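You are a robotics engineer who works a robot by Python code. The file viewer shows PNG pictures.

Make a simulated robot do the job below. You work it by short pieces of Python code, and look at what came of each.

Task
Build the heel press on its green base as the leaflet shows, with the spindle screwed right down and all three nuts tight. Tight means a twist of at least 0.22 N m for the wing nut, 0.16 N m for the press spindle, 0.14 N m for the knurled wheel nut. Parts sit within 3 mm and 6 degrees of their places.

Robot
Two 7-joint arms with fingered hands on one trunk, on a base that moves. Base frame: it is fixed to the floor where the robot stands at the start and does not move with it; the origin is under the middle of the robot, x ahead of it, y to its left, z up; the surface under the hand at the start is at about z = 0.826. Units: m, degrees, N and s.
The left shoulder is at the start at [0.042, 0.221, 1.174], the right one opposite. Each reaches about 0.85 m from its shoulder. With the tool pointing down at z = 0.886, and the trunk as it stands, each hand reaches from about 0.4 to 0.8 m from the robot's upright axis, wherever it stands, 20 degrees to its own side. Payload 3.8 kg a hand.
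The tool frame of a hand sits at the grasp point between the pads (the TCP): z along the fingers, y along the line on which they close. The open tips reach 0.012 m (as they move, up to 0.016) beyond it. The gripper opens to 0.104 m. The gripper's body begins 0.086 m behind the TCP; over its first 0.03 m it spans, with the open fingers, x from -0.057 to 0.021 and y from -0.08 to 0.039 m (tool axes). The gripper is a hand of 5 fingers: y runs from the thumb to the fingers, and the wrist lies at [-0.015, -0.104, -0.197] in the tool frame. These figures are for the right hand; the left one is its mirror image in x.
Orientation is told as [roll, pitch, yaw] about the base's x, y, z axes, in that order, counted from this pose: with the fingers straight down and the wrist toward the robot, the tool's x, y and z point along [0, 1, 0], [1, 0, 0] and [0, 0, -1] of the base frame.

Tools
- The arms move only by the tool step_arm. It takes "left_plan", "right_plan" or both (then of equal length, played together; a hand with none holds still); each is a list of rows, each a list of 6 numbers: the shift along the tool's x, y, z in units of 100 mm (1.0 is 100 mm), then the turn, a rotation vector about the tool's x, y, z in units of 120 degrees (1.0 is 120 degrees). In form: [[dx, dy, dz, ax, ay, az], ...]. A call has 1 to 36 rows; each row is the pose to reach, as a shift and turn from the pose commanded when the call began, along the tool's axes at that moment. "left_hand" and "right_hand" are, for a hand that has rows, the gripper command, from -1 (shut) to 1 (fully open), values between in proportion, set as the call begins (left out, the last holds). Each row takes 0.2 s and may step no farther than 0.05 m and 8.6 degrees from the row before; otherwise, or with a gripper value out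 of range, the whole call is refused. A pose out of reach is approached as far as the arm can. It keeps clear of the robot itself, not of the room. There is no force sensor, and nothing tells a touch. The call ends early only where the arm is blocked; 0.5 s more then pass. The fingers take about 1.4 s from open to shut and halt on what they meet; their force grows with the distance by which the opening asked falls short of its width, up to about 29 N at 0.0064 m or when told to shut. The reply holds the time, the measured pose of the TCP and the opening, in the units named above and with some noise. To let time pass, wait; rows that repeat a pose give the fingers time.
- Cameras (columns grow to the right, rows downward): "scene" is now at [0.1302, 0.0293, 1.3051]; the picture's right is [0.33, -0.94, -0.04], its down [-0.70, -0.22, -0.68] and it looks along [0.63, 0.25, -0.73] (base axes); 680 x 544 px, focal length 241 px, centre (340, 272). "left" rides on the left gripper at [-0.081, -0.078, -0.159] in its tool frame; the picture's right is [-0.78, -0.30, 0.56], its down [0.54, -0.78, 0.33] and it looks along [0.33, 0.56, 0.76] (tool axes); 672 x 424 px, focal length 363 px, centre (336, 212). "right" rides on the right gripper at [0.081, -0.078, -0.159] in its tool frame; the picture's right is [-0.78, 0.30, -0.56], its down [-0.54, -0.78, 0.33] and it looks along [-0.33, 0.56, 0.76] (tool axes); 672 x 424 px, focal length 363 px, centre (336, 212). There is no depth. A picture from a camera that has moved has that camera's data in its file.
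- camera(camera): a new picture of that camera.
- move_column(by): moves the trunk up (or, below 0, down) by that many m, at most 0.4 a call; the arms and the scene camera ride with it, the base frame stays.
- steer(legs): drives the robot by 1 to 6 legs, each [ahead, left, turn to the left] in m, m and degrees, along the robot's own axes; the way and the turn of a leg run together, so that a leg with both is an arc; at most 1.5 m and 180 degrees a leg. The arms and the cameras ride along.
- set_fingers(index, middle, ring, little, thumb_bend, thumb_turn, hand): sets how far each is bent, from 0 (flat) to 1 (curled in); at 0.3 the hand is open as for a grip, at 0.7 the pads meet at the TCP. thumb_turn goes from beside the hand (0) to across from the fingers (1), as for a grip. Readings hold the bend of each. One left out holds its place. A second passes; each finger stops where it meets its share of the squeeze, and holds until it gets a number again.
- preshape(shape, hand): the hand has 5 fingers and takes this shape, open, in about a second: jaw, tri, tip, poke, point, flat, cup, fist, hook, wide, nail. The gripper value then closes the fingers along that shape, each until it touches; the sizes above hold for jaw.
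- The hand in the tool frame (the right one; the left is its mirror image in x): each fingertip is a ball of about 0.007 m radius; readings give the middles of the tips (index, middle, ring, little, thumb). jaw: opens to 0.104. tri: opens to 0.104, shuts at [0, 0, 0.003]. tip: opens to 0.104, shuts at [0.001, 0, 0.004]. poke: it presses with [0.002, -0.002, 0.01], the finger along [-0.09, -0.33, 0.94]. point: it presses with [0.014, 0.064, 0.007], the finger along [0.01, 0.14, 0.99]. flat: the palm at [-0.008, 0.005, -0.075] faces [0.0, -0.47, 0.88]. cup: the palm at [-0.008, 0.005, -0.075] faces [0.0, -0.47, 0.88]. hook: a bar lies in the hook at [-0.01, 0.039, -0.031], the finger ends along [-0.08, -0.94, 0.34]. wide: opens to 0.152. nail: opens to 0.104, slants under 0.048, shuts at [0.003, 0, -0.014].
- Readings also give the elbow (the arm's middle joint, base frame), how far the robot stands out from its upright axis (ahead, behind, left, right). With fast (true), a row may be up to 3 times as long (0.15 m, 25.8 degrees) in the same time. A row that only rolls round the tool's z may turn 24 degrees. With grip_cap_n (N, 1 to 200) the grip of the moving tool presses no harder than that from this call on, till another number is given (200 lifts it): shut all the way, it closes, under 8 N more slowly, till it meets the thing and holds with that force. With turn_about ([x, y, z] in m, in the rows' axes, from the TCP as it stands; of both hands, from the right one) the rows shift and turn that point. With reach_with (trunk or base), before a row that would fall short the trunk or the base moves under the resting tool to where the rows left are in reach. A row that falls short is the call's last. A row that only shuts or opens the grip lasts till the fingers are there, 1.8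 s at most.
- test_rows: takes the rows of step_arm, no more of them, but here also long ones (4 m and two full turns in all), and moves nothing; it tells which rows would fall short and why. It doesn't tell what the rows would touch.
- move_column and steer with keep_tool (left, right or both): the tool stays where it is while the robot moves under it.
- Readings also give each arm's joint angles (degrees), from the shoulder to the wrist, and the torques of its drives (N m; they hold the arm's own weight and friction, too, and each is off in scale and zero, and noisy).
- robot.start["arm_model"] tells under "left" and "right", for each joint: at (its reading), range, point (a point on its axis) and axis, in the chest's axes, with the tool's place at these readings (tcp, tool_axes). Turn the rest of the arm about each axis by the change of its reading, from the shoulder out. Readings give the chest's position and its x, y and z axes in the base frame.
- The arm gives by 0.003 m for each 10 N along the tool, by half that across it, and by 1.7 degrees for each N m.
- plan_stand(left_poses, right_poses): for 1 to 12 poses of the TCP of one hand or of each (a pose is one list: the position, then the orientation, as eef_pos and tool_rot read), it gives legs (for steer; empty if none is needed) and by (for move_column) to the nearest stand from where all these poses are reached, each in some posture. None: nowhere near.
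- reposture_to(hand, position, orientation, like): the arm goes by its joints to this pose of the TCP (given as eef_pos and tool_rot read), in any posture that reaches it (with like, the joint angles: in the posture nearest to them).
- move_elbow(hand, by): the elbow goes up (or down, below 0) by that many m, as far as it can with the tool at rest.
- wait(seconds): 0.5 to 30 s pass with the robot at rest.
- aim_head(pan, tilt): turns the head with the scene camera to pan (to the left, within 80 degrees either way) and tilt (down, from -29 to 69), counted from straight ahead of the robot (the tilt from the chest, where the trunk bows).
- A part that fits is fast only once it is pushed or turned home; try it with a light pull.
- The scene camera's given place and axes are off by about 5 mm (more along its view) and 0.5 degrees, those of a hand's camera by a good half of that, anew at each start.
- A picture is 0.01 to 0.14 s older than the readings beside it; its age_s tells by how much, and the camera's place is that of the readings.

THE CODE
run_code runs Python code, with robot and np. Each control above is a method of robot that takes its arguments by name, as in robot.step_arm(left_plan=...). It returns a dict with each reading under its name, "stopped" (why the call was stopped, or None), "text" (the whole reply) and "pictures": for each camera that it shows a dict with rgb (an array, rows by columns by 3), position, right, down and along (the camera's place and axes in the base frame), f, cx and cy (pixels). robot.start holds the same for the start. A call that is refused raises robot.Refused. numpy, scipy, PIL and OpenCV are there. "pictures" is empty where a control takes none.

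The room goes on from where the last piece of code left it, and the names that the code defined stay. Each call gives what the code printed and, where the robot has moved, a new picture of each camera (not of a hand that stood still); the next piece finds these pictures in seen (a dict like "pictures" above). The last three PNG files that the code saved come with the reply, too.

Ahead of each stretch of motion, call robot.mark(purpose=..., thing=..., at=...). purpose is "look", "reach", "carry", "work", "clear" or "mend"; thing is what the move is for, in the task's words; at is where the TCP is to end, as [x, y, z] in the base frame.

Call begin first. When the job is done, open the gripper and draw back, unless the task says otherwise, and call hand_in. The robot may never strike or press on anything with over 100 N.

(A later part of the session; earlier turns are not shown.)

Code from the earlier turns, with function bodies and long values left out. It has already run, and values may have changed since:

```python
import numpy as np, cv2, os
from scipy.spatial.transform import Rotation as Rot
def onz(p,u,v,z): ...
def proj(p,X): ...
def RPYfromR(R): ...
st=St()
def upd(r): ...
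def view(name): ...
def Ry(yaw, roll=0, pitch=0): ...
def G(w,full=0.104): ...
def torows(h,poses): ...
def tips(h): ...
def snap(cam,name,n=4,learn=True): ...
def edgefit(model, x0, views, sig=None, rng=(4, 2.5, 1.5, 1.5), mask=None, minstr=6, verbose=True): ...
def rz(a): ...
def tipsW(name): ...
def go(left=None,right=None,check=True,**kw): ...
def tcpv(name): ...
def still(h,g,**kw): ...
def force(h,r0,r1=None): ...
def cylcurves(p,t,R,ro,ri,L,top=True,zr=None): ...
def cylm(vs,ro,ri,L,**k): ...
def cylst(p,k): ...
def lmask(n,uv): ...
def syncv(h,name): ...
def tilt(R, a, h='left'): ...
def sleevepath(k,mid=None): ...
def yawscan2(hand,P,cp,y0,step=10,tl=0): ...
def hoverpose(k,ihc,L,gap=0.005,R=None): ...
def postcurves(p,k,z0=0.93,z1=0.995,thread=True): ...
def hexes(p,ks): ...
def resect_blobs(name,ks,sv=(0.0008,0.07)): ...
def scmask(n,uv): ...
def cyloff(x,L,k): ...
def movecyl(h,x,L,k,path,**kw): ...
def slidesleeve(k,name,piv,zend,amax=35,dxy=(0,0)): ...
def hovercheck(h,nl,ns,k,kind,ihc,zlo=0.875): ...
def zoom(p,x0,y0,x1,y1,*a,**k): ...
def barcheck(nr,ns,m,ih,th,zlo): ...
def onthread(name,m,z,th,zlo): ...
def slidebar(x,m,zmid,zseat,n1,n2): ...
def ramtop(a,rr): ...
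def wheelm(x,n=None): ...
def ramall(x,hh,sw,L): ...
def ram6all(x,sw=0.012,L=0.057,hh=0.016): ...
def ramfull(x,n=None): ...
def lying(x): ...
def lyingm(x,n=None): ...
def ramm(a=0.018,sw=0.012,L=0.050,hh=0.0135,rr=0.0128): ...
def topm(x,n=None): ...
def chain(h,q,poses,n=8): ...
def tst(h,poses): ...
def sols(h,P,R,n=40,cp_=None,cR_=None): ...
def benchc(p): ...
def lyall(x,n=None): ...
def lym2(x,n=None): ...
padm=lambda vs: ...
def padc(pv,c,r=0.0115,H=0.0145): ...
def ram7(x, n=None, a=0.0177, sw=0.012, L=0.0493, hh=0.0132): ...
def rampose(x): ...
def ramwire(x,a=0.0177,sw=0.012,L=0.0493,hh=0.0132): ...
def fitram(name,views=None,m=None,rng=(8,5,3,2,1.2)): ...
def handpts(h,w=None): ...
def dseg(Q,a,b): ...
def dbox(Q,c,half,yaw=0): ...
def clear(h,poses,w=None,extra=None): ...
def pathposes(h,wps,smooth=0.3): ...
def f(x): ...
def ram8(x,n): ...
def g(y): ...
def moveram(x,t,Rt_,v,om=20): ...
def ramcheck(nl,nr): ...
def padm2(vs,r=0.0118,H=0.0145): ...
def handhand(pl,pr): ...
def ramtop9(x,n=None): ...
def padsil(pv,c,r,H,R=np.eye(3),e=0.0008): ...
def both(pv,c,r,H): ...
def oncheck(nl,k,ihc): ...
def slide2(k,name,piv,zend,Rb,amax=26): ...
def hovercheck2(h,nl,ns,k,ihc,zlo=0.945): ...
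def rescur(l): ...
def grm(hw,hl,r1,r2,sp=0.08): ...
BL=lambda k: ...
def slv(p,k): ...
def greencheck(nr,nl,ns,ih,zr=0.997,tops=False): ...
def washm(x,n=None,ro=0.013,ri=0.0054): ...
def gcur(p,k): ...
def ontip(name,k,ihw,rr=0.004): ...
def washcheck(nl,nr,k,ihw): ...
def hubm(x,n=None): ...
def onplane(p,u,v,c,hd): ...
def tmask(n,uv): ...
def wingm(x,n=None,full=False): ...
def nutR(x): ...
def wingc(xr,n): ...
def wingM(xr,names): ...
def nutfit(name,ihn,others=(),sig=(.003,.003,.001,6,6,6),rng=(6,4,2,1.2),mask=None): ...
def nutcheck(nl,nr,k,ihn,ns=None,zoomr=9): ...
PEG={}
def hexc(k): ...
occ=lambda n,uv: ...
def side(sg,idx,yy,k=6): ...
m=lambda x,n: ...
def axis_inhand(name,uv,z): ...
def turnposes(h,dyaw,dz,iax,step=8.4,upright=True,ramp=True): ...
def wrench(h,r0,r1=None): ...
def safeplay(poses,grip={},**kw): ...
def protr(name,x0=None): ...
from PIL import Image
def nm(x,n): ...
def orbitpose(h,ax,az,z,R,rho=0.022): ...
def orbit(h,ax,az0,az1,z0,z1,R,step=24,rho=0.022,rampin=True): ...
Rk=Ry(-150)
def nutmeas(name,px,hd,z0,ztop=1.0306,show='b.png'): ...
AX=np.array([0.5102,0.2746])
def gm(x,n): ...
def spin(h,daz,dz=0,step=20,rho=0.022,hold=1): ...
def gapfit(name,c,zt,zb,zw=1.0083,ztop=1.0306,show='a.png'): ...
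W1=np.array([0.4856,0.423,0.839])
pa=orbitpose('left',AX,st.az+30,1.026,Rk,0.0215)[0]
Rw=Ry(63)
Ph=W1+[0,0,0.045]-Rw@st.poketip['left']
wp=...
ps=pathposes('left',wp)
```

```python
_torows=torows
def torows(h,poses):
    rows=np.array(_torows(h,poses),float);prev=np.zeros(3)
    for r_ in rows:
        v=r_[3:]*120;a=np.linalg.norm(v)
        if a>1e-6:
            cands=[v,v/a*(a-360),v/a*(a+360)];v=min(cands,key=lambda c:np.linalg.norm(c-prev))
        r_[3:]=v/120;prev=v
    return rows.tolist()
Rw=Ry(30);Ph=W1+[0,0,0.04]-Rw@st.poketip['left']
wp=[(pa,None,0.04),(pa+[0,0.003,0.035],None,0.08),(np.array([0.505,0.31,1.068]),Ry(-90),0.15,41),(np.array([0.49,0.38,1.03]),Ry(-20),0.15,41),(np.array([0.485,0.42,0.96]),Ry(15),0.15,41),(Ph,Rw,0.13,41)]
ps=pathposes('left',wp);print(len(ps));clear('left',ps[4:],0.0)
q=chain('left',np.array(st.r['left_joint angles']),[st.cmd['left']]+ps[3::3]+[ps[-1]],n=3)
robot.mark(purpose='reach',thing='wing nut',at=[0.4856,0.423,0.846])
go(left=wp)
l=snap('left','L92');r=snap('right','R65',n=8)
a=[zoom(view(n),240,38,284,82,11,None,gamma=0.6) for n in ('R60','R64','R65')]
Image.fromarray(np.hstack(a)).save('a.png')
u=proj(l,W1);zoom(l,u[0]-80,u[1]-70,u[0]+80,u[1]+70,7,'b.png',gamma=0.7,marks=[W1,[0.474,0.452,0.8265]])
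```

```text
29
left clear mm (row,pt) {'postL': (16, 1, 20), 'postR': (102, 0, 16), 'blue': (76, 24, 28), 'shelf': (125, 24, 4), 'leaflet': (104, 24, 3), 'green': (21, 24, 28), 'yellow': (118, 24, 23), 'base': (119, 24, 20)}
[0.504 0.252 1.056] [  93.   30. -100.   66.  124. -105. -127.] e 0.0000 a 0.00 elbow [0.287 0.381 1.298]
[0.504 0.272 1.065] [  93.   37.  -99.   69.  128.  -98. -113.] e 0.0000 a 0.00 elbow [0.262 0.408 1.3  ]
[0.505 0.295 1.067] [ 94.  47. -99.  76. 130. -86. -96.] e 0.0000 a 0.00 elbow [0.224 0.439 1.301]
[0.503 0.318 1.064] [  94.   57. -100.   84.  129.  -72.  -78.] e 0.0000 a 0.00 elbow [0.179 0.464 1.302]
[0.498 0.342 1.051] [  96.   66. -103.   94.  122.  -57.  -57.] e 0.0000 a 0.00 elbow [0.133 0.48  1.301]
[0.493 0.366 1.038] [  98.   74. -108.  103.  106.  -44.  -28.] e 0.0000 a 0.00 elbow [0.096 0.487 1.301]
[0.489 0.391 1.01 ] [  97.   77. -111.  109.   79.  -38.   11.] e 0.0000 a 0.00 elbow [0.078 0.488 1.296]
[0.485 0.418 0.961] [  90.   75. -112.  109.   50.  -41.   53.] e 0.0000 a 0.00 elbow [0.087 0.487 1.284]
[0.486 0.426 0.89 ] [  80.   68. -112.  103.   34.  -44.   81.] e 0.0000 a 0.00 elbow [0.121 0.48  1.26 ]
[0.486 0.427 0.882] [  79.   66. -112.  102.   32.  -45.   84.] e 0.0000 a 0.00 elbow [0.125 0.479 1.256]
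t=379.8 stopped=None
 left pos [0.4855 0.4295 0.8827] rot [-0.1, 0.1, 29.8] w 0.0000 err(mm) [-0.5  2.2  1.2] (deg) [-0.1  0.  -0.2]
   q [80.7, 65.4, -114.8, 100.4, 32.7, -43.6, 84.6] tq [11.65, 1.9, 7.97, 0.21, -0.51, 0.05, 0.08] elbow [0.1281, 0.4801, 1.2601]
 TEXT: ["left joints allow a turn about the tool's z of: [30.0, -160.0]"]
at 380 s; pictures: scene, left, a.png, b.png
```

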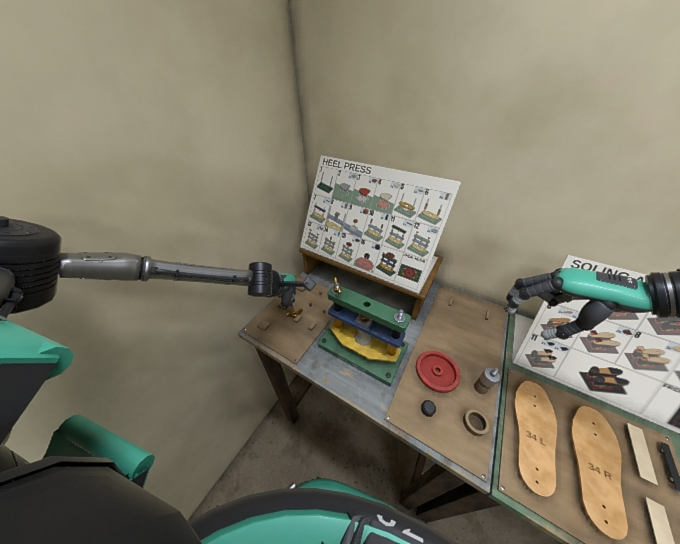

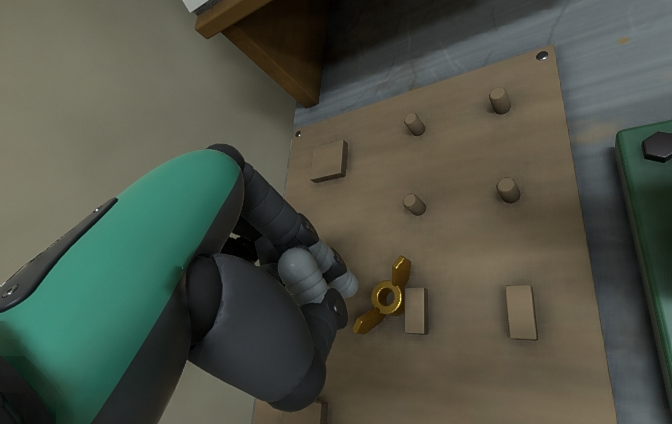

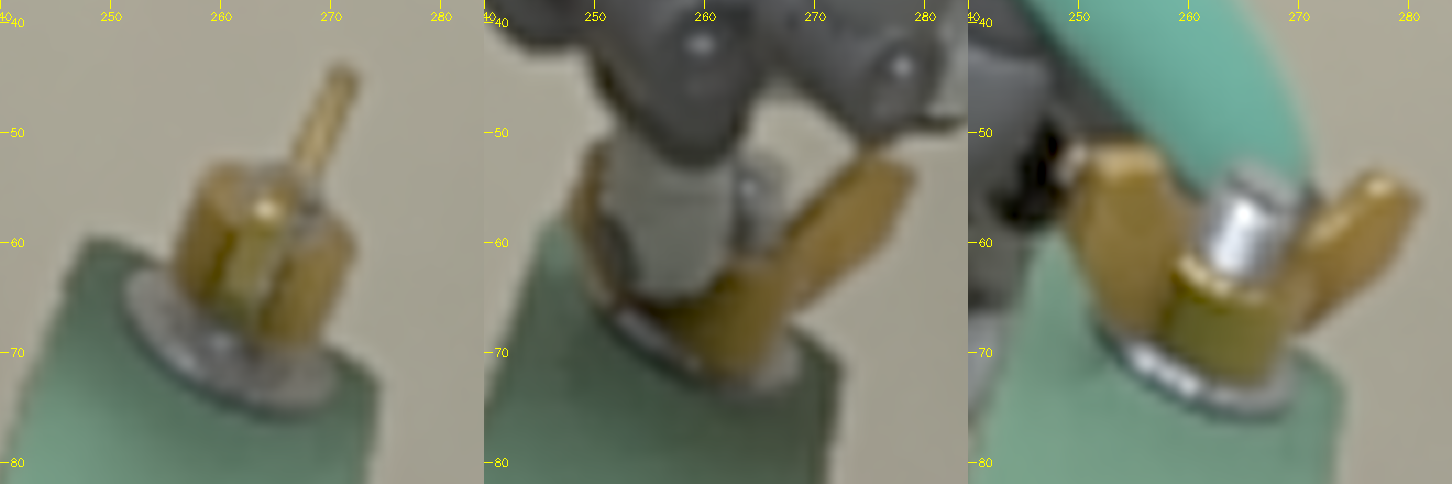

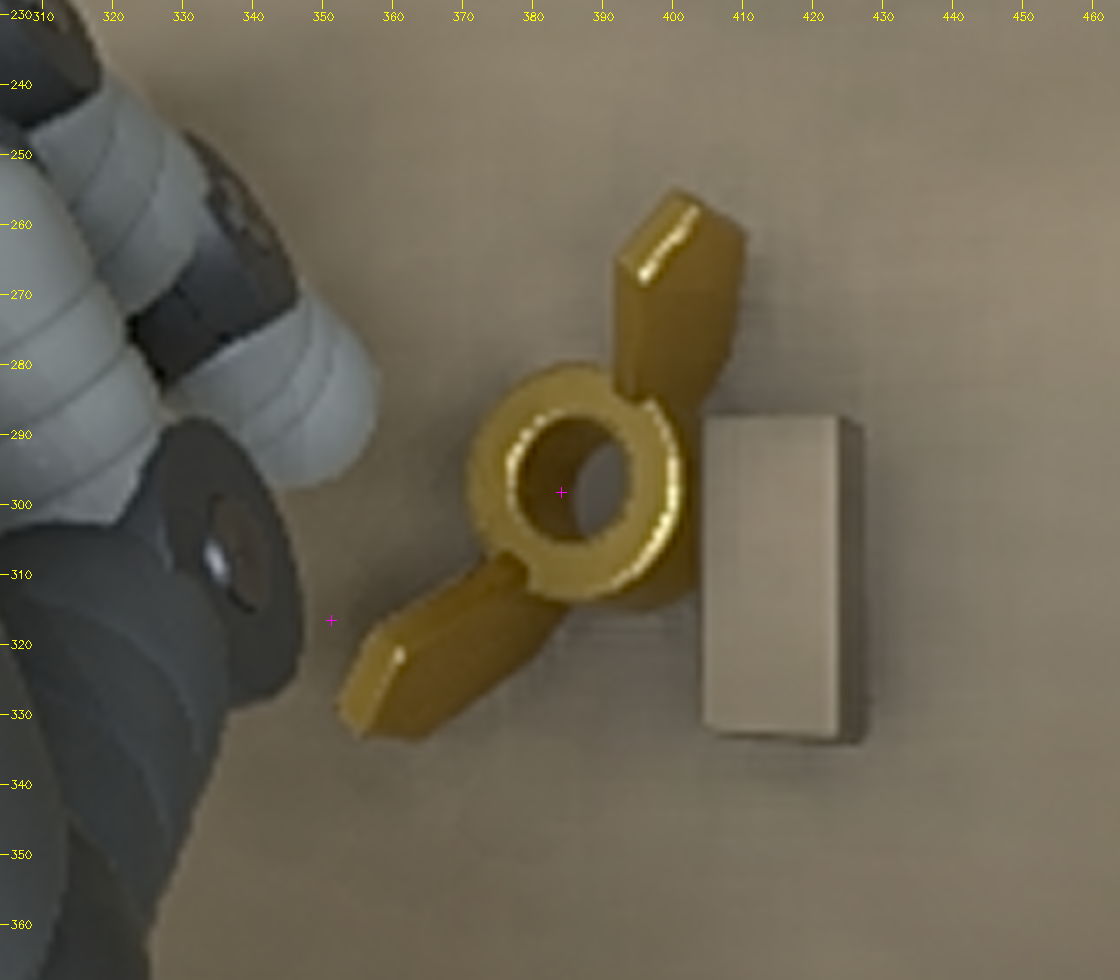

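```python
l=view('L92');c=onz(l,386,297,0.839)
x0=np.array([*c,-27,0,0]);m=wingM(x0,['L92'])
x=edgefit(m,x0,{'L92':l},sig=(.003,.003,.002,6,.5,.5),rng=(4,2,1.2))
zoom(l,330,240,440,345,9,'b.png',gamma=0.7,marks=m(x,'L92')+[tipsW('L92')[0]])
print(x,tipsW('L92')[0],st.r['left_fingertips'][0],tcpv('L92')[0],st.cmd['left'][0])
xw1=x
for uv,z in [((404.5,287.3),0.835),((423.3,287.3),0.835),((423.3,333),0.835),((404.5,332),0.835),((325,403),0.835),((312,178),0.835),((343,172),0.835)]: print(np.round(onz(l,*uv,z),4))
```

```text
fit [  0.4866   0.4213   0.8412 -31.2947  -0.3017   0.0531] n {'L92': 128} med 0.40
[  0.48659922   0.4213241    0.84123294 -31.29467562  -0.30172183
   0.05305879] [0.4870976  0.42671478 0.87859671] [-0.0017, 0.0, 0.0034] [0.48625573 0.42819507 0.88199524] [0.48601506 0.42728109 0.8815    ]
[0.4932 0.4124 0.835 ]
[0.4936 0.4008 0.835 ]
[0.4687 0.3995 0.835 ]
[0.4681 0.4105 0.835 ]
[0.4223 0.4584 0.835 ]
[0.5761 0.4974 0.835 ]
[0.5769 0.4681 0.835 ]
at 380 s; pictures: b.png
```

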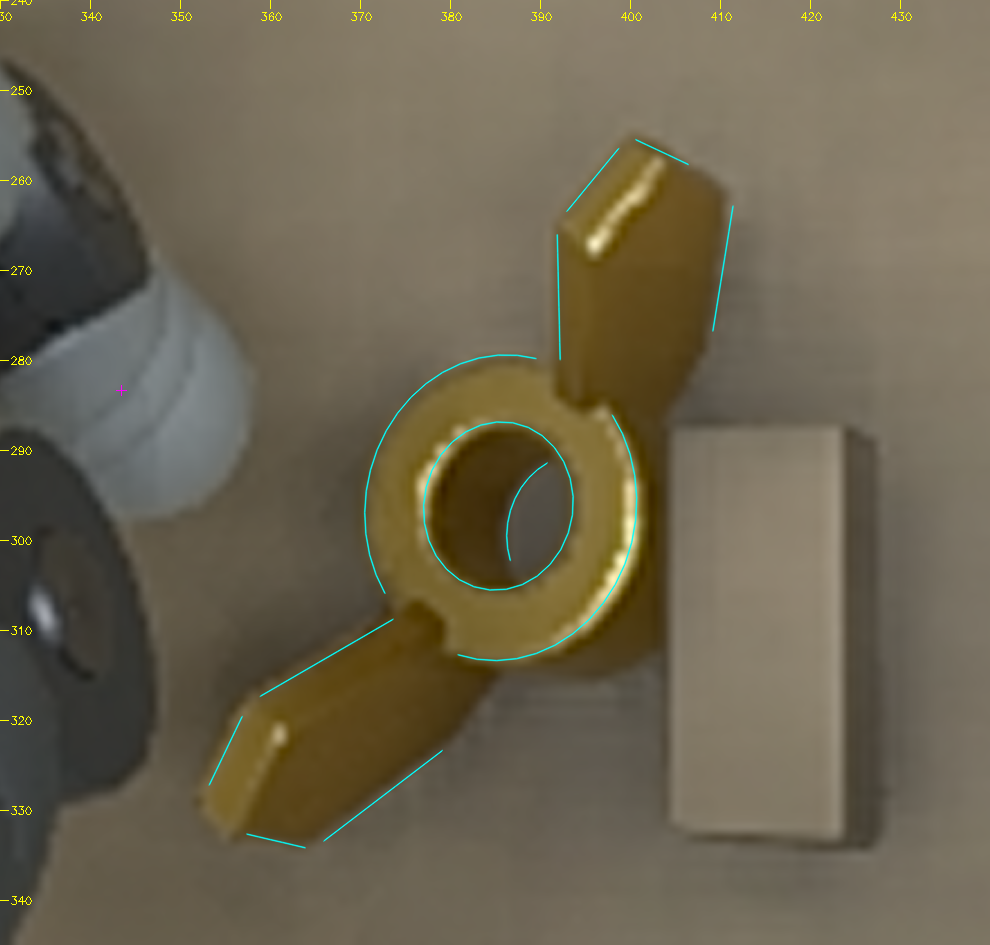

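```python
tip=np.array([-0.0017,0.0,0.0034]);e=np.array([0.0002,0.0009,0.0005])
c=onz(l,385.6,296.6,0.839);print(c)
Pd=c+[0,0,0.0038]-Rw@tip-e
dv=np.array([-0.006,0.0275,0])
wp=[(Pd+[0,0,0.008],None,0.06),(Pd,None,0.025),(Pd+0.06*dv,None,0.008),(Pd+dv,None,0.04),(Pd+dv+[0,0,0.001],None,0.005),(Pd+dv+[0,0,0.016],None,0.06),(Pd+dv+[0,0,0.040],Ry(55),0.06)]
ps=pathposes('left',wp);print(len(ps));clear('left',ps,0.0)
robot.mark(purpose='work',thing='wing nut',at=(Pd+dv).tolist())
go(left=wp,smooth=0.2)
robot.mark(purpose='reach',thing='wing nut',at=[0.481,0.450,0.836])
upd(robot.preshape(shape='tri',hand='left'))
tips('left')
l=snap('left','L93')
u=proj(l,c+dv);zoom(l,u[0]-80,u[1]-70,u[0]+80,u[1]+70,7,'b.png',gamma=0.7,marks=[c+dv])
```

```text
[0.48659727 0.42217694 0.839     ]
16
left clear mm (row,pt) {'postL': (28, 3, 28), 'postR': (172, 3, 28), 'blue': (43, 4, 28), 'shelf': (125, 0, 4), 'leaflet': (100, 2, 4), 'green': (6, 3, 28), 'yellow': (100, 4, 23), 'base': (100, 4, 23)}
t=383.6 stopped=None
 left pos [0.4787 0.4514 0.8876] rot [0.0, -0.2, 55.1] w 0.0000 err(mm) [-0.8  1.2  1.9] (deg) [ 0.2 -0.1  0.1]
   q [78.9, 62.4, -110.9, 99.5, 34.9, -61.8, 103.6] tq [11.82, 1.93, 7.6, -0.32, -0.64, -0.13, 0.04] elbow [0.1444, 0.4753, 1.2533]
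 TEXT: ["left joints allow a turn about the tool's z of: [50.0, -130.0]"]
left tri w 0.0954 bend [0.32, 0.33, 0.95, 0.96, 0.35, 0.98] tips [[-0.0074, 0.0556, 0.0042], [0.0092, 0.0557, 0.0037], [0.0252, -0.0066, -0.0556], [0.0363, -0.0079, -0.0618], [-0.0004, -0.0568, 0.002]]
at 385 s; pictures: scene, left, b.png
```

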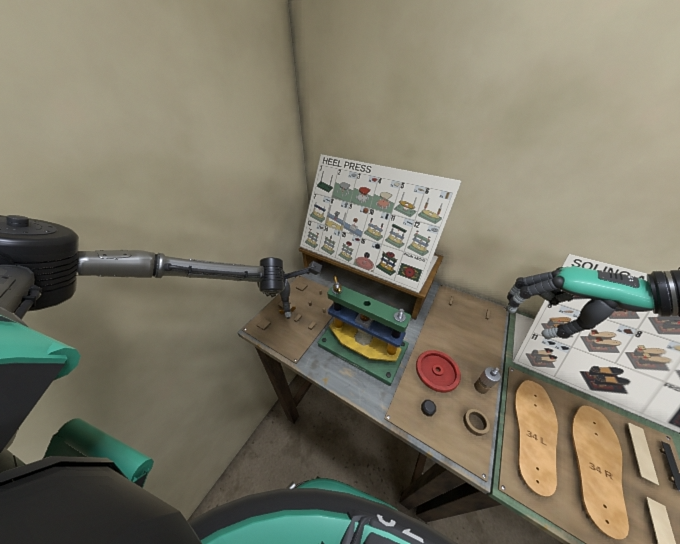

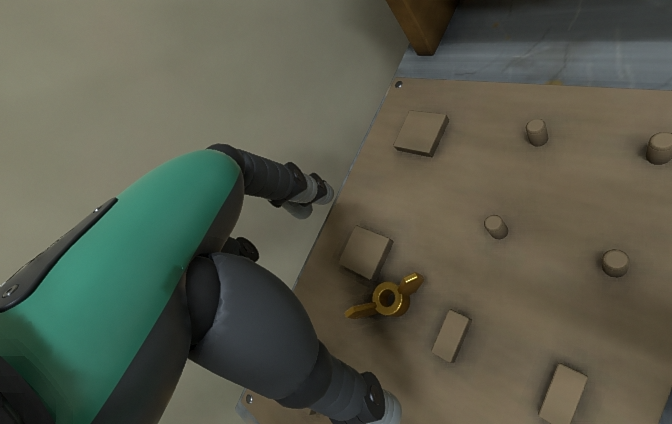

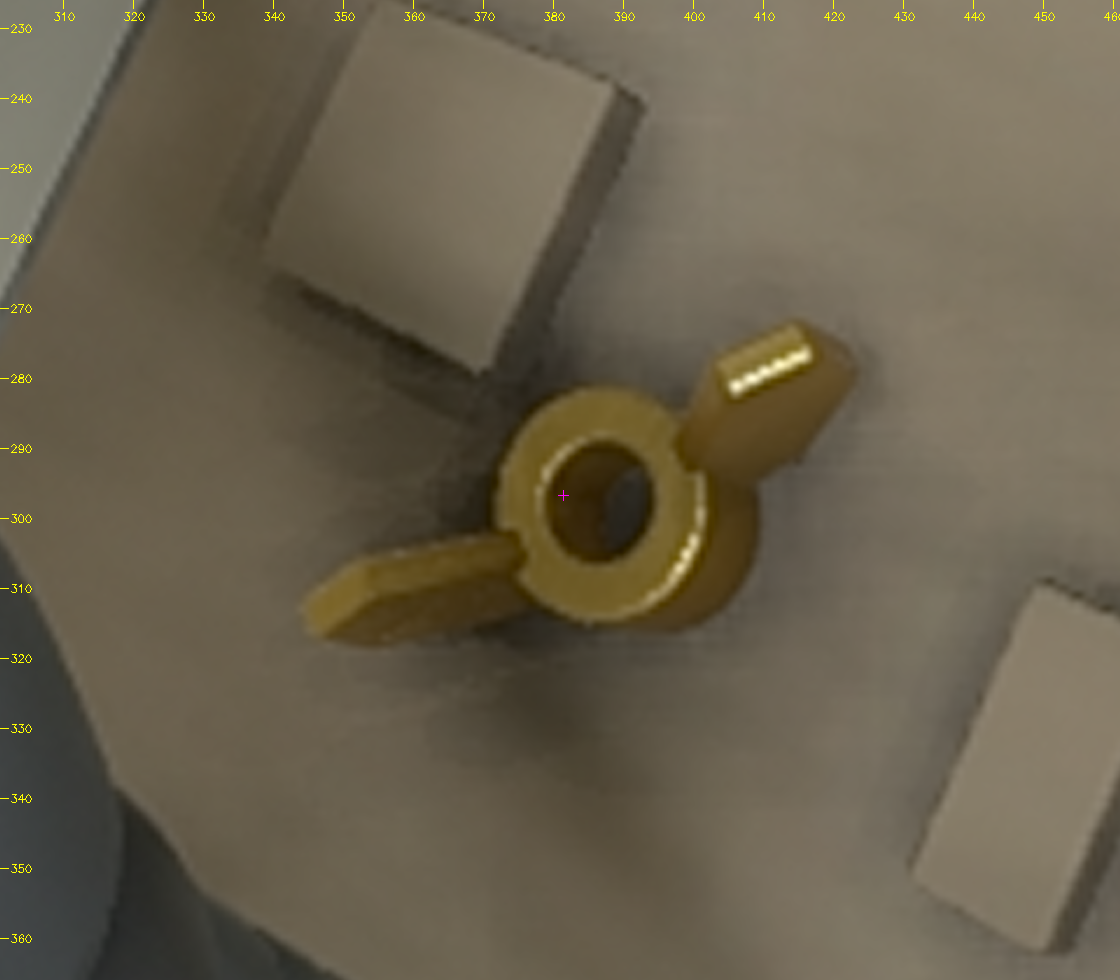

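```python
l=view('L93');c=onz(l,386.5,297.8,0.839)
x0=np.array([*c,-35,0,0]);m=wingM(x0,['L93'])
x=edgefit(m,x0,{'L93':l},sig=(.003,.003,.0005,10,.5,.5),rng=(5,3,2,1.2))
xw1=x
B2=np.array([onz(l,*uv,0.8335) for uv in [(369.8,279.5),(388.5,238),(356,225),(338.5,264)]]);print(np.round(B2,4))
print('bottom corner on mat',onz(l,393,241,0.8265), [np.round(onz(l,388.5,238,z),4) for z in (0.831,0.833,0.835)])
B1=np.array([onz(l,*uv,0.835) for uv in [(449.5,309),(470,317),(450,362),(431.5,351)]]);print(np.round(B1,4))
zoom(l,325,215,480,370,6.5,'b.png',gamma=0.7,marks=m(x,'L93')+[np.vstack([B2,B2[:1]]),np.vstack([B1,B1[:1]])])
```

```text
fit [  0.4818   0.4463   0.8394 -34.6587   0.3137   0.5132] n {'L93': 116} med 0.28
[[0.4855 0.4657 0.8335]
 [0.515  0.4677 0.8335]
 [0.5133 0.4961 0.8335]
 [0.4834 0.4936 0.8335]]
bottom corner on mat [0.51495146 0.46779903 0.8265    ] [array([0.5152, 0.4692, 0.831 ]), array([0.515, 0.468, 0.833]), array([0.5149, 0.4668, 0.835 ])]
[[0.4944 0.4116 0.835 ]
 [0.496  0.4003 0.835 ]
 [0.4703 0.399  0.835 ]
 [0.4697 0.41   0.835 ]]
at 385 s; pictures: b.png
```

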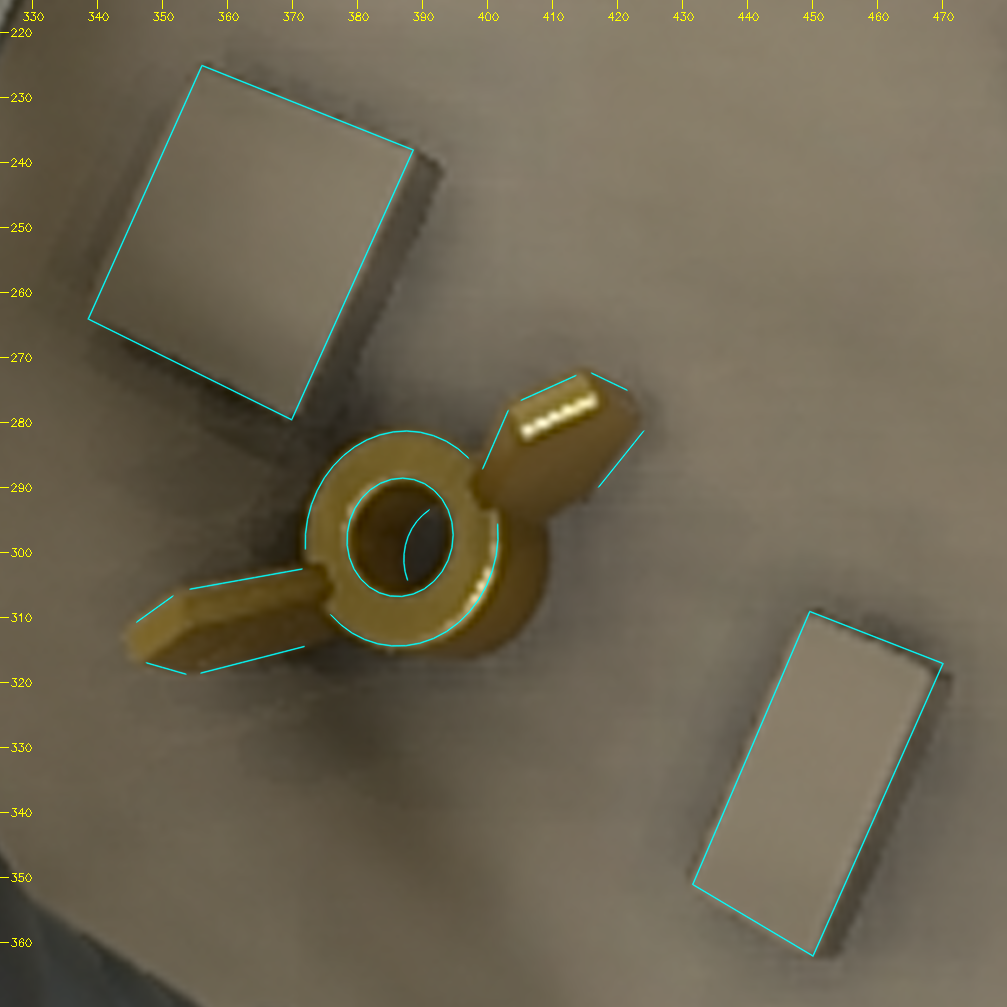

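```python
s=snap('scene','S26');l=view('L93')
cpos=l['position'];print(cpos,l['along'])
marks=[cpos,cpos-l['along']*0.02]+[np.array([cpos+sg*l['right']*0.015+l['down']*0.01*s2 for sg,s2 in [(1,1),(1,-1),(-1,-1),(-1,1),(1,1)]])]
zoom(s,270,245,360,315,12,'a.png',gamma=0.7,marks=marks)
r=snap('right','R66');u=proj(r,cpos);print(u)
zoom(r,u[0]-50,u[1]-40,u[0]+50,u[1]+40,11,'b.png',gamma=0.7,marks=marks)
```

```text
[0.5022665  0.34334562 1.04002944] [ 0.04844669  0.64510176 -0.76255927]
[271.30510328  29.47264783]
at 385 s; pictures: a.png, b.png
```

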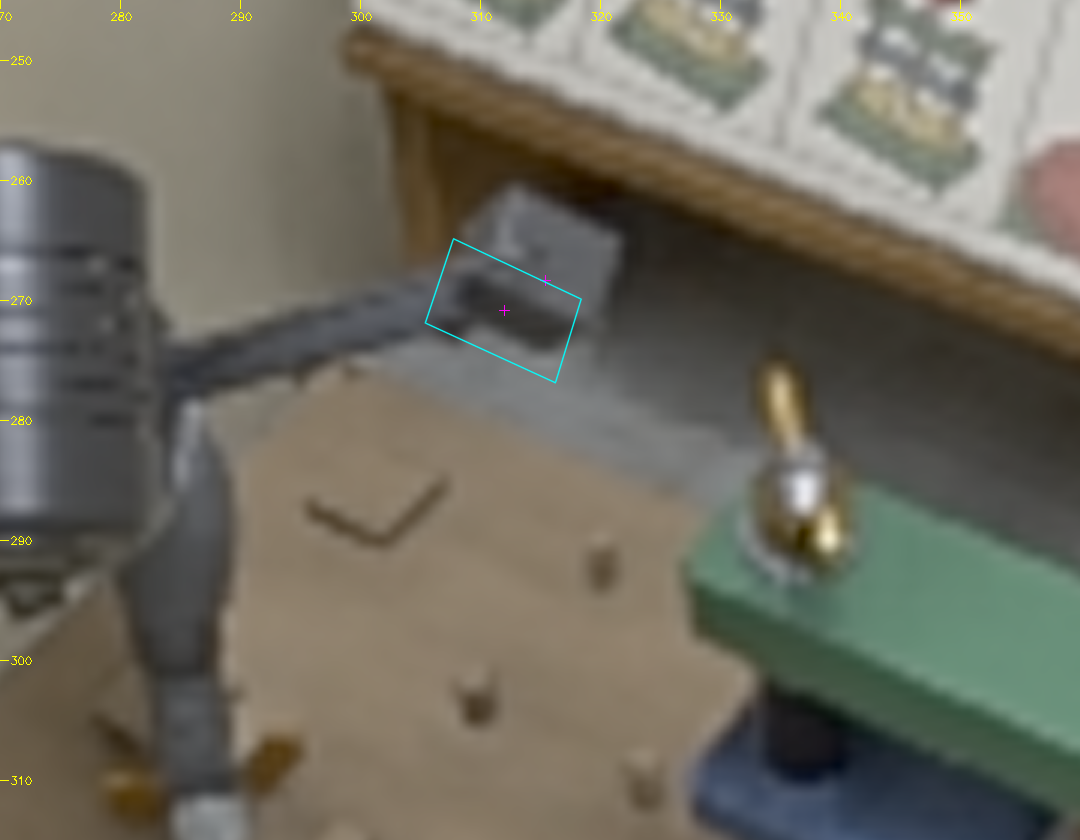

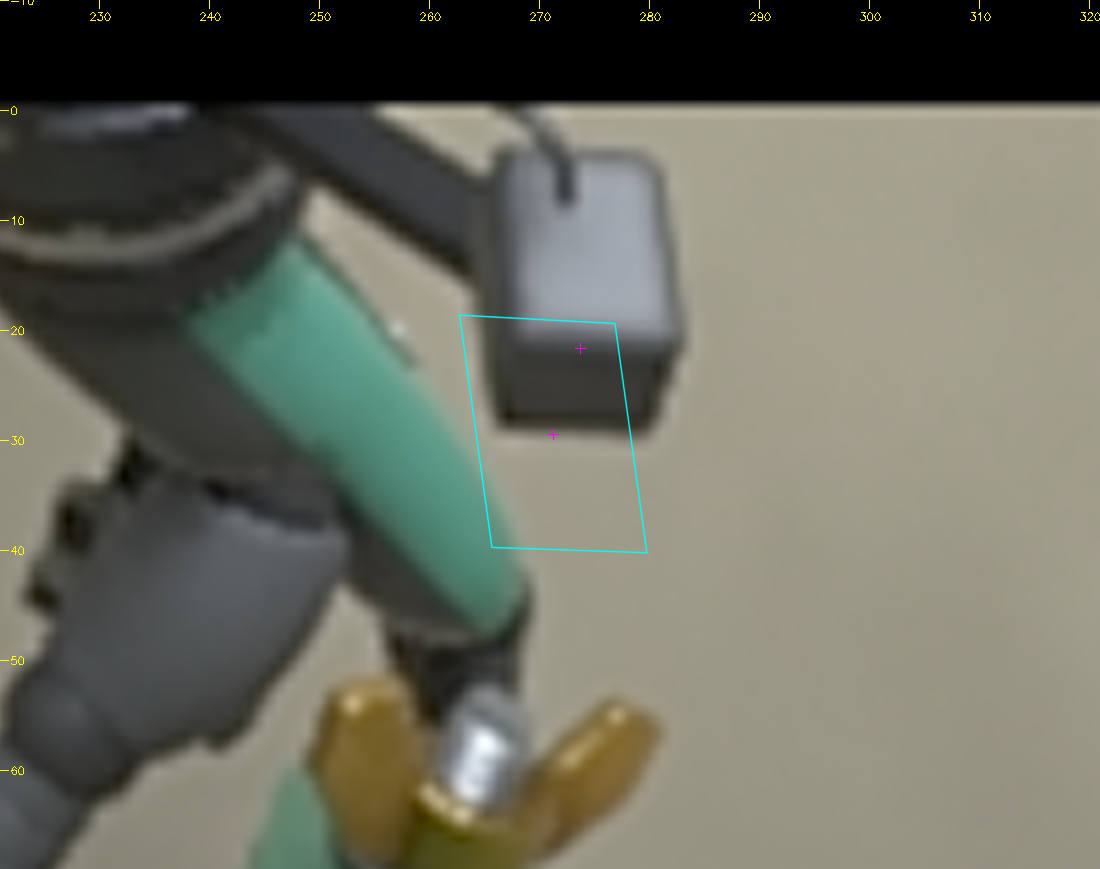

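```python
Rp=Ry(55)@Rot.from_rotvec([0,np.radians(-8),0]).as_matrix()
yt=np.array([np.cos(np.radians(55)),np.sin(np.radians(55)),0])
N=np.array([xw1[0],xw1[1],0]);N2=N-0.009*yt
e=tcpv('L93')[0]-st.cmd['left'][0];print(e)
ballc=np.array([0.0,0,0.004])
def tp(z): return N2+[0,0,z]-Rp@ballc-e
def cambox(h,P,R):
    sx=1 if h=='left' else -1
    c=np.array([-0.081*sx,-0.078,-0.153]);rt=np.array([-0.78,-0.30*sx,0.56*sx]);dn=np.array([0.54*sx,-0.78,0.33]);al=np.array([0.33*sx,0.56,0.76])
    return np.array([c-al*(0.022+0.011*a)+rt*0.016*b+dn*0.011*d for a in(-1,1) for b in(-1,1) for d in(-1,1)])@R.T+P
cb=cambox('left',tp(0.834),Rp);print(np.round(cb,3),st.obs['green'](cb).min())
go(left=[(tp(0.860),Rp,0.04),(tp(0.8425),Rp,0.03)],gl=G(0.044),grip_cap_n=10)
tips('left')
l=snap('left','L94')
u=proj(l,N+[0,0,0.839]);zoom(l,u[0]-70,u[1]-70,u[0]+70,u[1]+70,7,'b.png',gamma=0.7,marks=list(tipsW('L94')[[0,1,4]])+[N+[0,0,0.839]])
print(np.round(tipsW('L94')[[0,1,4]],4))
```

```text
[-1.78390194e-04  2.37370400e-05  3.78370697e-04]
[[0.479 0.351 1.021]
 [0.461 0.343 1.012]
 [0.496 0.327 1.006]
 [0.477 0.319 0.998]
 [0.476 0.338 1.038]
 [0.458 0.33  1.029]
 [0.493 0.314 1.024]
 [0.474 0.307 1.015]] 0.020758037153851727
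t=386.8 stopped=None
 left pos [0.4759 0.4395 0.8458] rot [-8.1, 0.2, 55.0] w 0.0440 err(mm) [-0.5  0.3 -0.3] (deg) [-0.2  0.   0. ]
   q [74.3, 62.5, -113.1, 97.9, 26.7, -51.8, 115.1] tq [11.48, 2.01, 6.9, 0.12, -0.53, -0.17, 0.05] elbow [0.1356, 0.475, 1.2387]
 TEXT: ["left joints allow a turn about the tool's z of: [160.0, -130.0]"]
left tri w 0.044 bend [0.53, 0.54, 0.95, 0.96, 0.52, 1.0] tips [[-0.0089, 0.0296, 0.0038], [0.0093, 0.0273, 0.0035], [0.0249, -0.0073, -0.0554], [0.0364, -0.0072, -0.0611], [-0.0005, -0.0285, 0.0034]]
[[0.5002 0.4578 0.8437]
 [0.484  0.4662 0.8415]
 [0.4601 0.4149 0.843 ]]
at 387 s; pictures: scene, left, b.png
```

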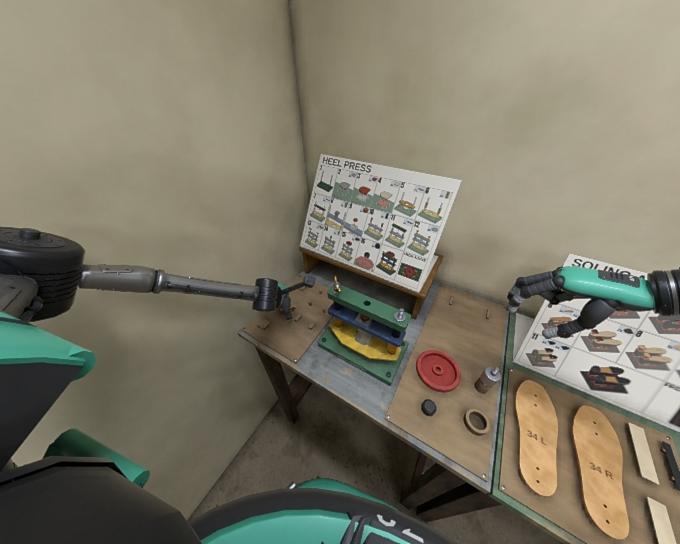

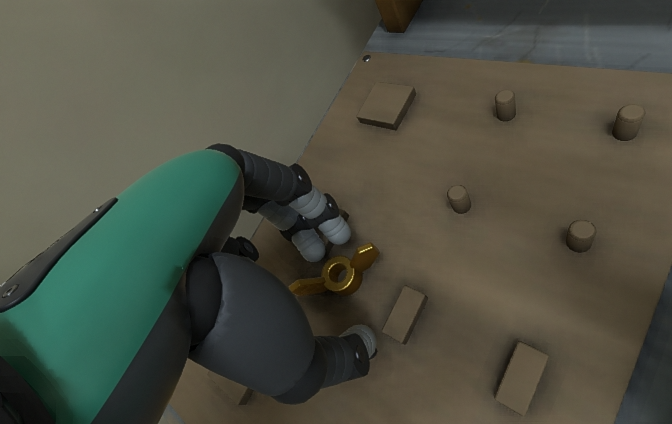

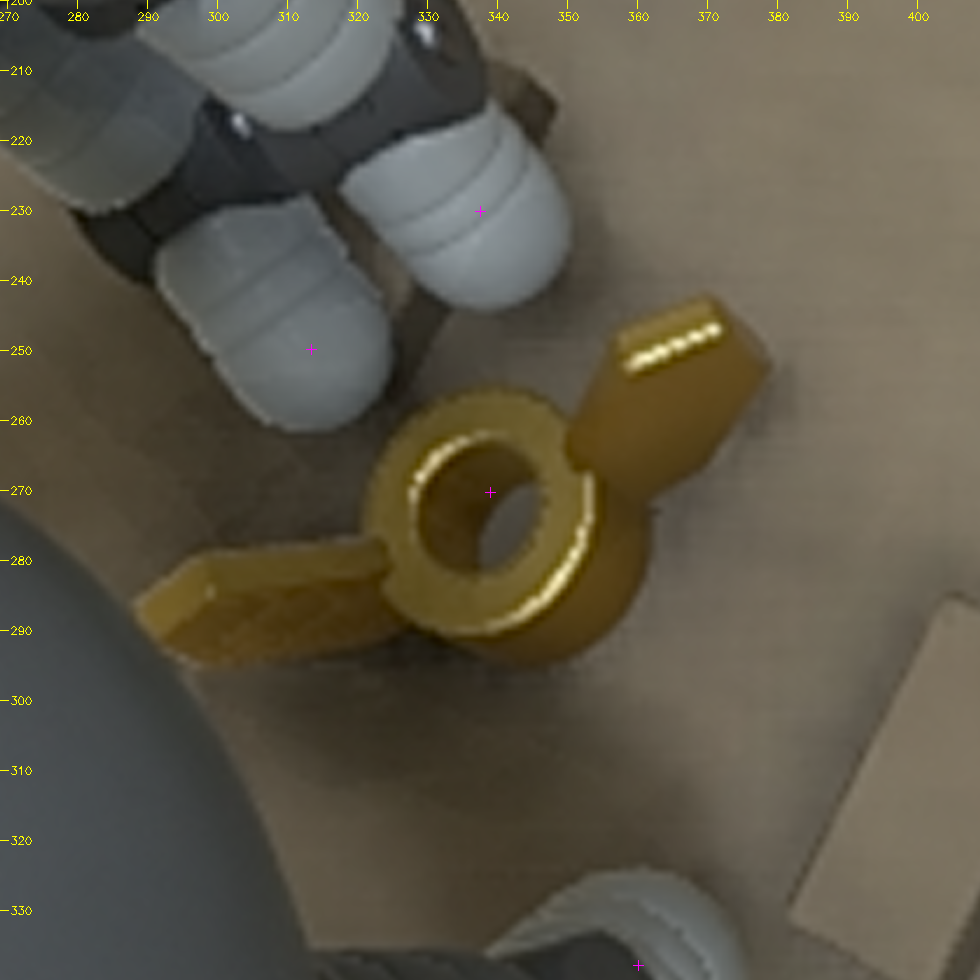

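```python
xt=np.array([-np.sin(np.radians(55)),np.cos(np.radians(55)),0])
P1=st.cmd['left'][0].copy()
ps=[(P1+0.0005*xt,Rp),(P1+0.001*xt,Rp),(P1+0.001*xt-0.0015*yt,Rp),(P1+0.001*xt-0.003*yt,Rp),(P1+0.001*xt-0.002*yt+[0,0,-0.002],Rp),(P1+0.001*xt-0.001*yt+[0,0,-0.005],Rp),(P1+0.001*xt-0.001*yt+[0,0,-0.0078],Rp)]
r0=dict(st.r)
safeplay({'left':ps},{'left':G(0.024)})
tips('left');print(force('left',r0))
l=snap('left','L95')
u=proj(l,N2+[0,0,0.839]);zoom(l,u[0]-70,u[1]-70,u[0]+70,u[1]+70,7,'b.png',gamma=0.7,marks=list(tipsW('L95')[[0,1,4]])+[N2+[0,0,0.839]])
print(np.round(tipsW('L95')[[0,1,4]],4))
```

```text
t=390.2 stopped=None
 left pos [0.4731 0.4401 0.84  ] rot [-8.1, 0.1, 55.0] w 0.0248 err(mm) [-1.9  1.1  1.7] (deg) [-0.1 -0.   0. ]
   q [73.1, 62.1, -113.0, 97.1, 25.6, -51.2, 116.0] tq [10.92, 3.37, 6.52, 0.13, -0.53, -0.26, 0.06] elbow [0.1389, 0.4741, 1.2363]
 TEXT: ["left joints allow a turn about the tool's z of: [150.0, -140.0]"]
left tri w 0.0248 bend [0.61, 0.62, 0.95, 0.96, 0.6, 1.0] tips [[-0.0094, 0.0182, 0.0042], [0.0083, 0.0177, 0.0042], [0.0249, -0.0073, -0.0554], [0.0361, -0.0079, -0.0624], [-0.0005, -0.0205, 0.0029]]
[ 0.7 -0.4 -0. ]
[[0.4927 0.4491 0.8362]
 [0.4781 0.4587 0.8337]
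 [0.4632 0.4225 0.8361]]
at 390 s; pictures: scene, left, b.png
```

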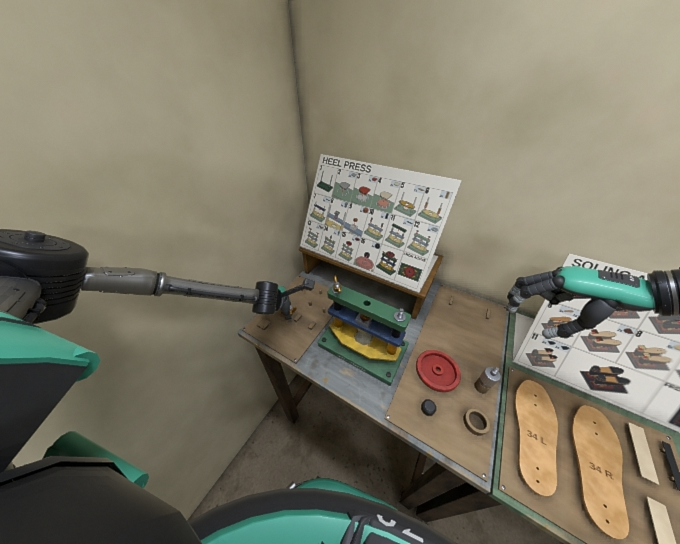

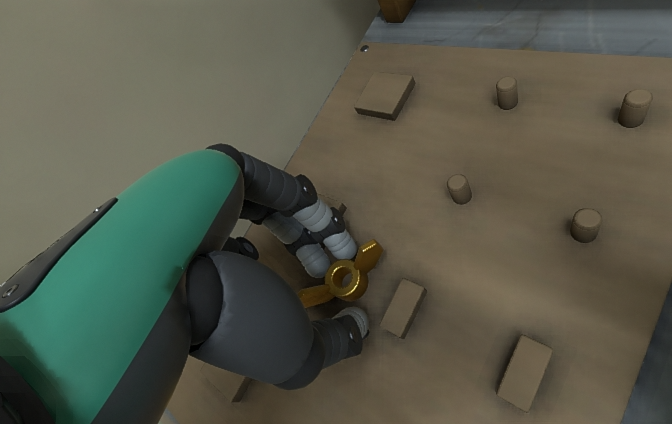

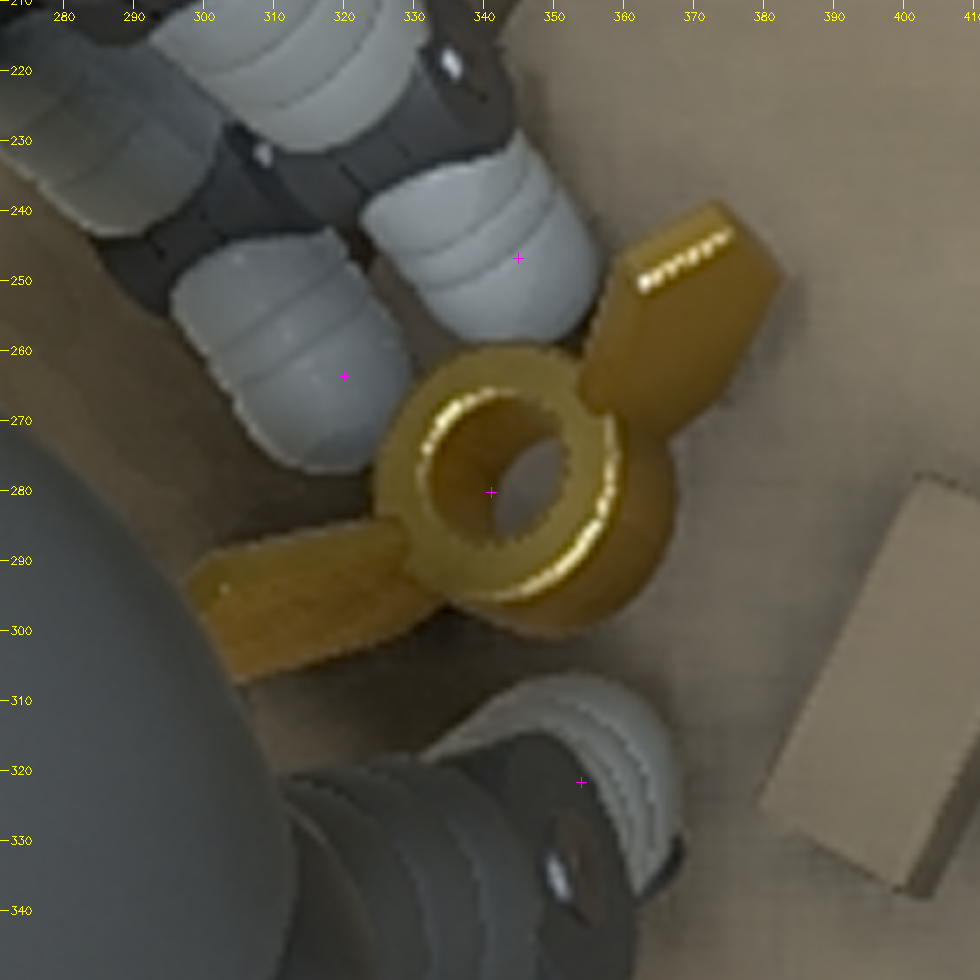

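```python
still('left',-1,grip_cap_n=10);tips('left')
robot.mark(purpose='carry',thing='wing nut',at=[0.5178,0.1138,1.024])
Pl=st.cmd['left'][0]+[-0.004,0.003,0.06]
go(left=[(st.cmd['left'][0]+[0,0,0.015],None,0.04),(Pl,None,0.1)])
tips('left')
l=snap('left','L96')
ih0=(Rp.T@np.array([0.0,0,0])+np.array([0,0,0.0005]),Rp.T@rz(-35))
x,ihn,m=nutfit('L96',ih0)
u=proj(l,x[:3]);zoom(l,u[0]-60,u[1]-55,u[0]+60,u[1]+55,8.5,'b.png',gamma=0.7,marks=m(x,'L96'))
```

```text
t=391.3 stopped=None
 left pos [0.473  0.4405 0.8397] rot [-8.0, 0.2, 55.0] w 0.0119 err(mm) [-2.   1.5  1.4] (deg) [-0.2  0.1 -0. ]
   q [73.1, 62.1, -113.0, 97.1, 25.7, -51.2, 115.9] tq [11.04, 2.38, 6.42, 0.42, -0.41, -0.17, 0.1] elbow [0.1389, 0.4741, 1.2363]
 TEXT: ["left joints allow a turn about the tool's z of: [150.0, -140.0]"]
left tri w 0.0119 bend [0.65, 0.68, 0.95, 0.97, 0.64, 1.0] tips [[-0.0089, 0.0128, 0.0034], [0.0086, 0.0094, 0.0046], [0.0252, -0.0067, -0.0556], [0.0361, -0.0079, -0.0624], [-0.0007, -0.0165, 0.0033]]
t=393.0 stopped=None
 left pos [0.4711 0.4436 0.8983] rot [-8.0, 0.1, 55.2] w 0.0095 err(mm) [0.1 1.6 0. ] (deg) [-0.1  0.1  0.2]
   q [78.2, 68.9, -109.8, 105.6, 31.3, -56.1, 108.3] tq [11.26, 1.76, 7.8, 0.29, -0.47, -0.04, 0.03] elbow [0.1122, 0.4824, 1.2574]
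 TEXT: ["left joints allow a turn about the tool's z of: [50.0, -110.0]"]
left tri w 0.0095 bend [0.71, 0.71, 1.0, 1.0, 0.65, 1.0] tips [[-0.0078, 0.0062, 0.0019], [0.0088, 0.0074, 0.0022], [0.0246, -0.0053, -0.0646], [0.037, -0.0042, -0.0712], [-0.0017, -0.0046, 0.0001]]
fit [  0.4729   0.441    0.8989 -32.123   15.1616  -5.6095] n {'L96': 17} med 0.45
tips in nut frame [[5.6, 7.6, -2.3], [-10.5, 8.8, -6.3], [-1.4, -2.2, 1.0]] ih [-2.9 -2.1  0.7]
at 393 s; pictures: scene, left, b.png
```

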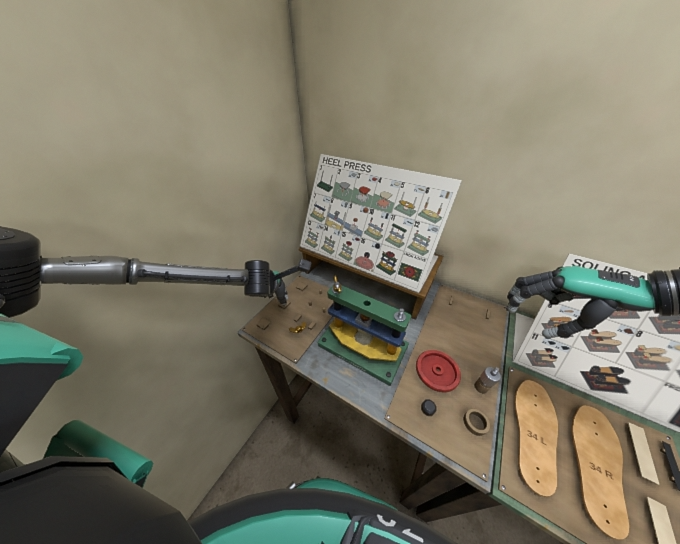

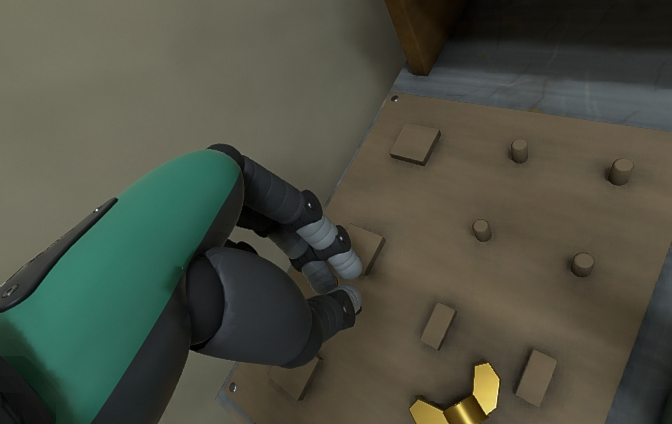

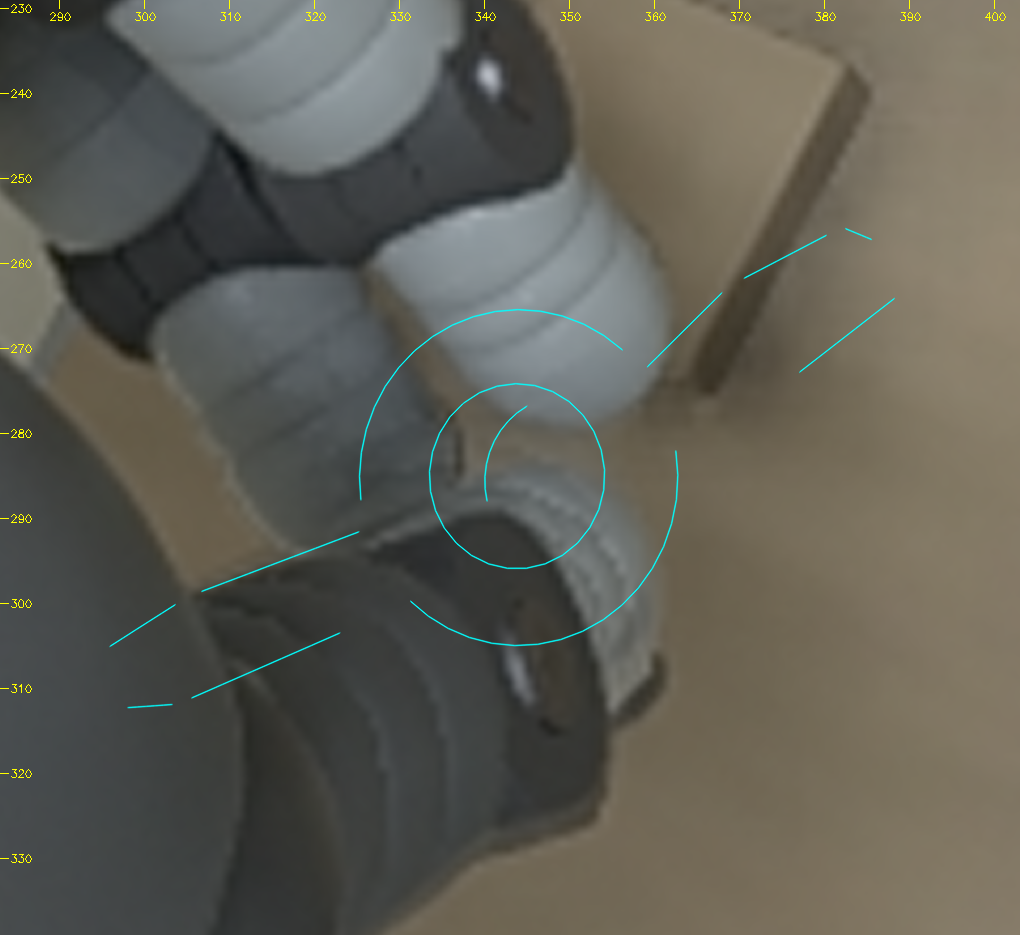

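```python
s=snap('scene','S27',n=8);l=view('L96')
zoom(l,390,335,560,424,7,'b.png',gamma=0.8)
zoom(s,275,305,325,350,20,'a.png',gamma=0.8)
for uv in [(487,363),(497,385),(413,405),(425,401),(465,410)]: print(np.round(onz(l,*uv,0.834),4))
print(np.round(onz(s,296,329,0.834),4))
```

```text
[0.4777 0.3757 0.834 ]
[0.4707 0.3669 0.834 ]
[0.4357 0.3988 0.834 ]
[0.4415 0.3942 0.834 ]
[0.4504 0.3747 0.834 ]
[0.4454 0.3799 0.834 ]
at 393 s; pictures: b.png, a.png
```

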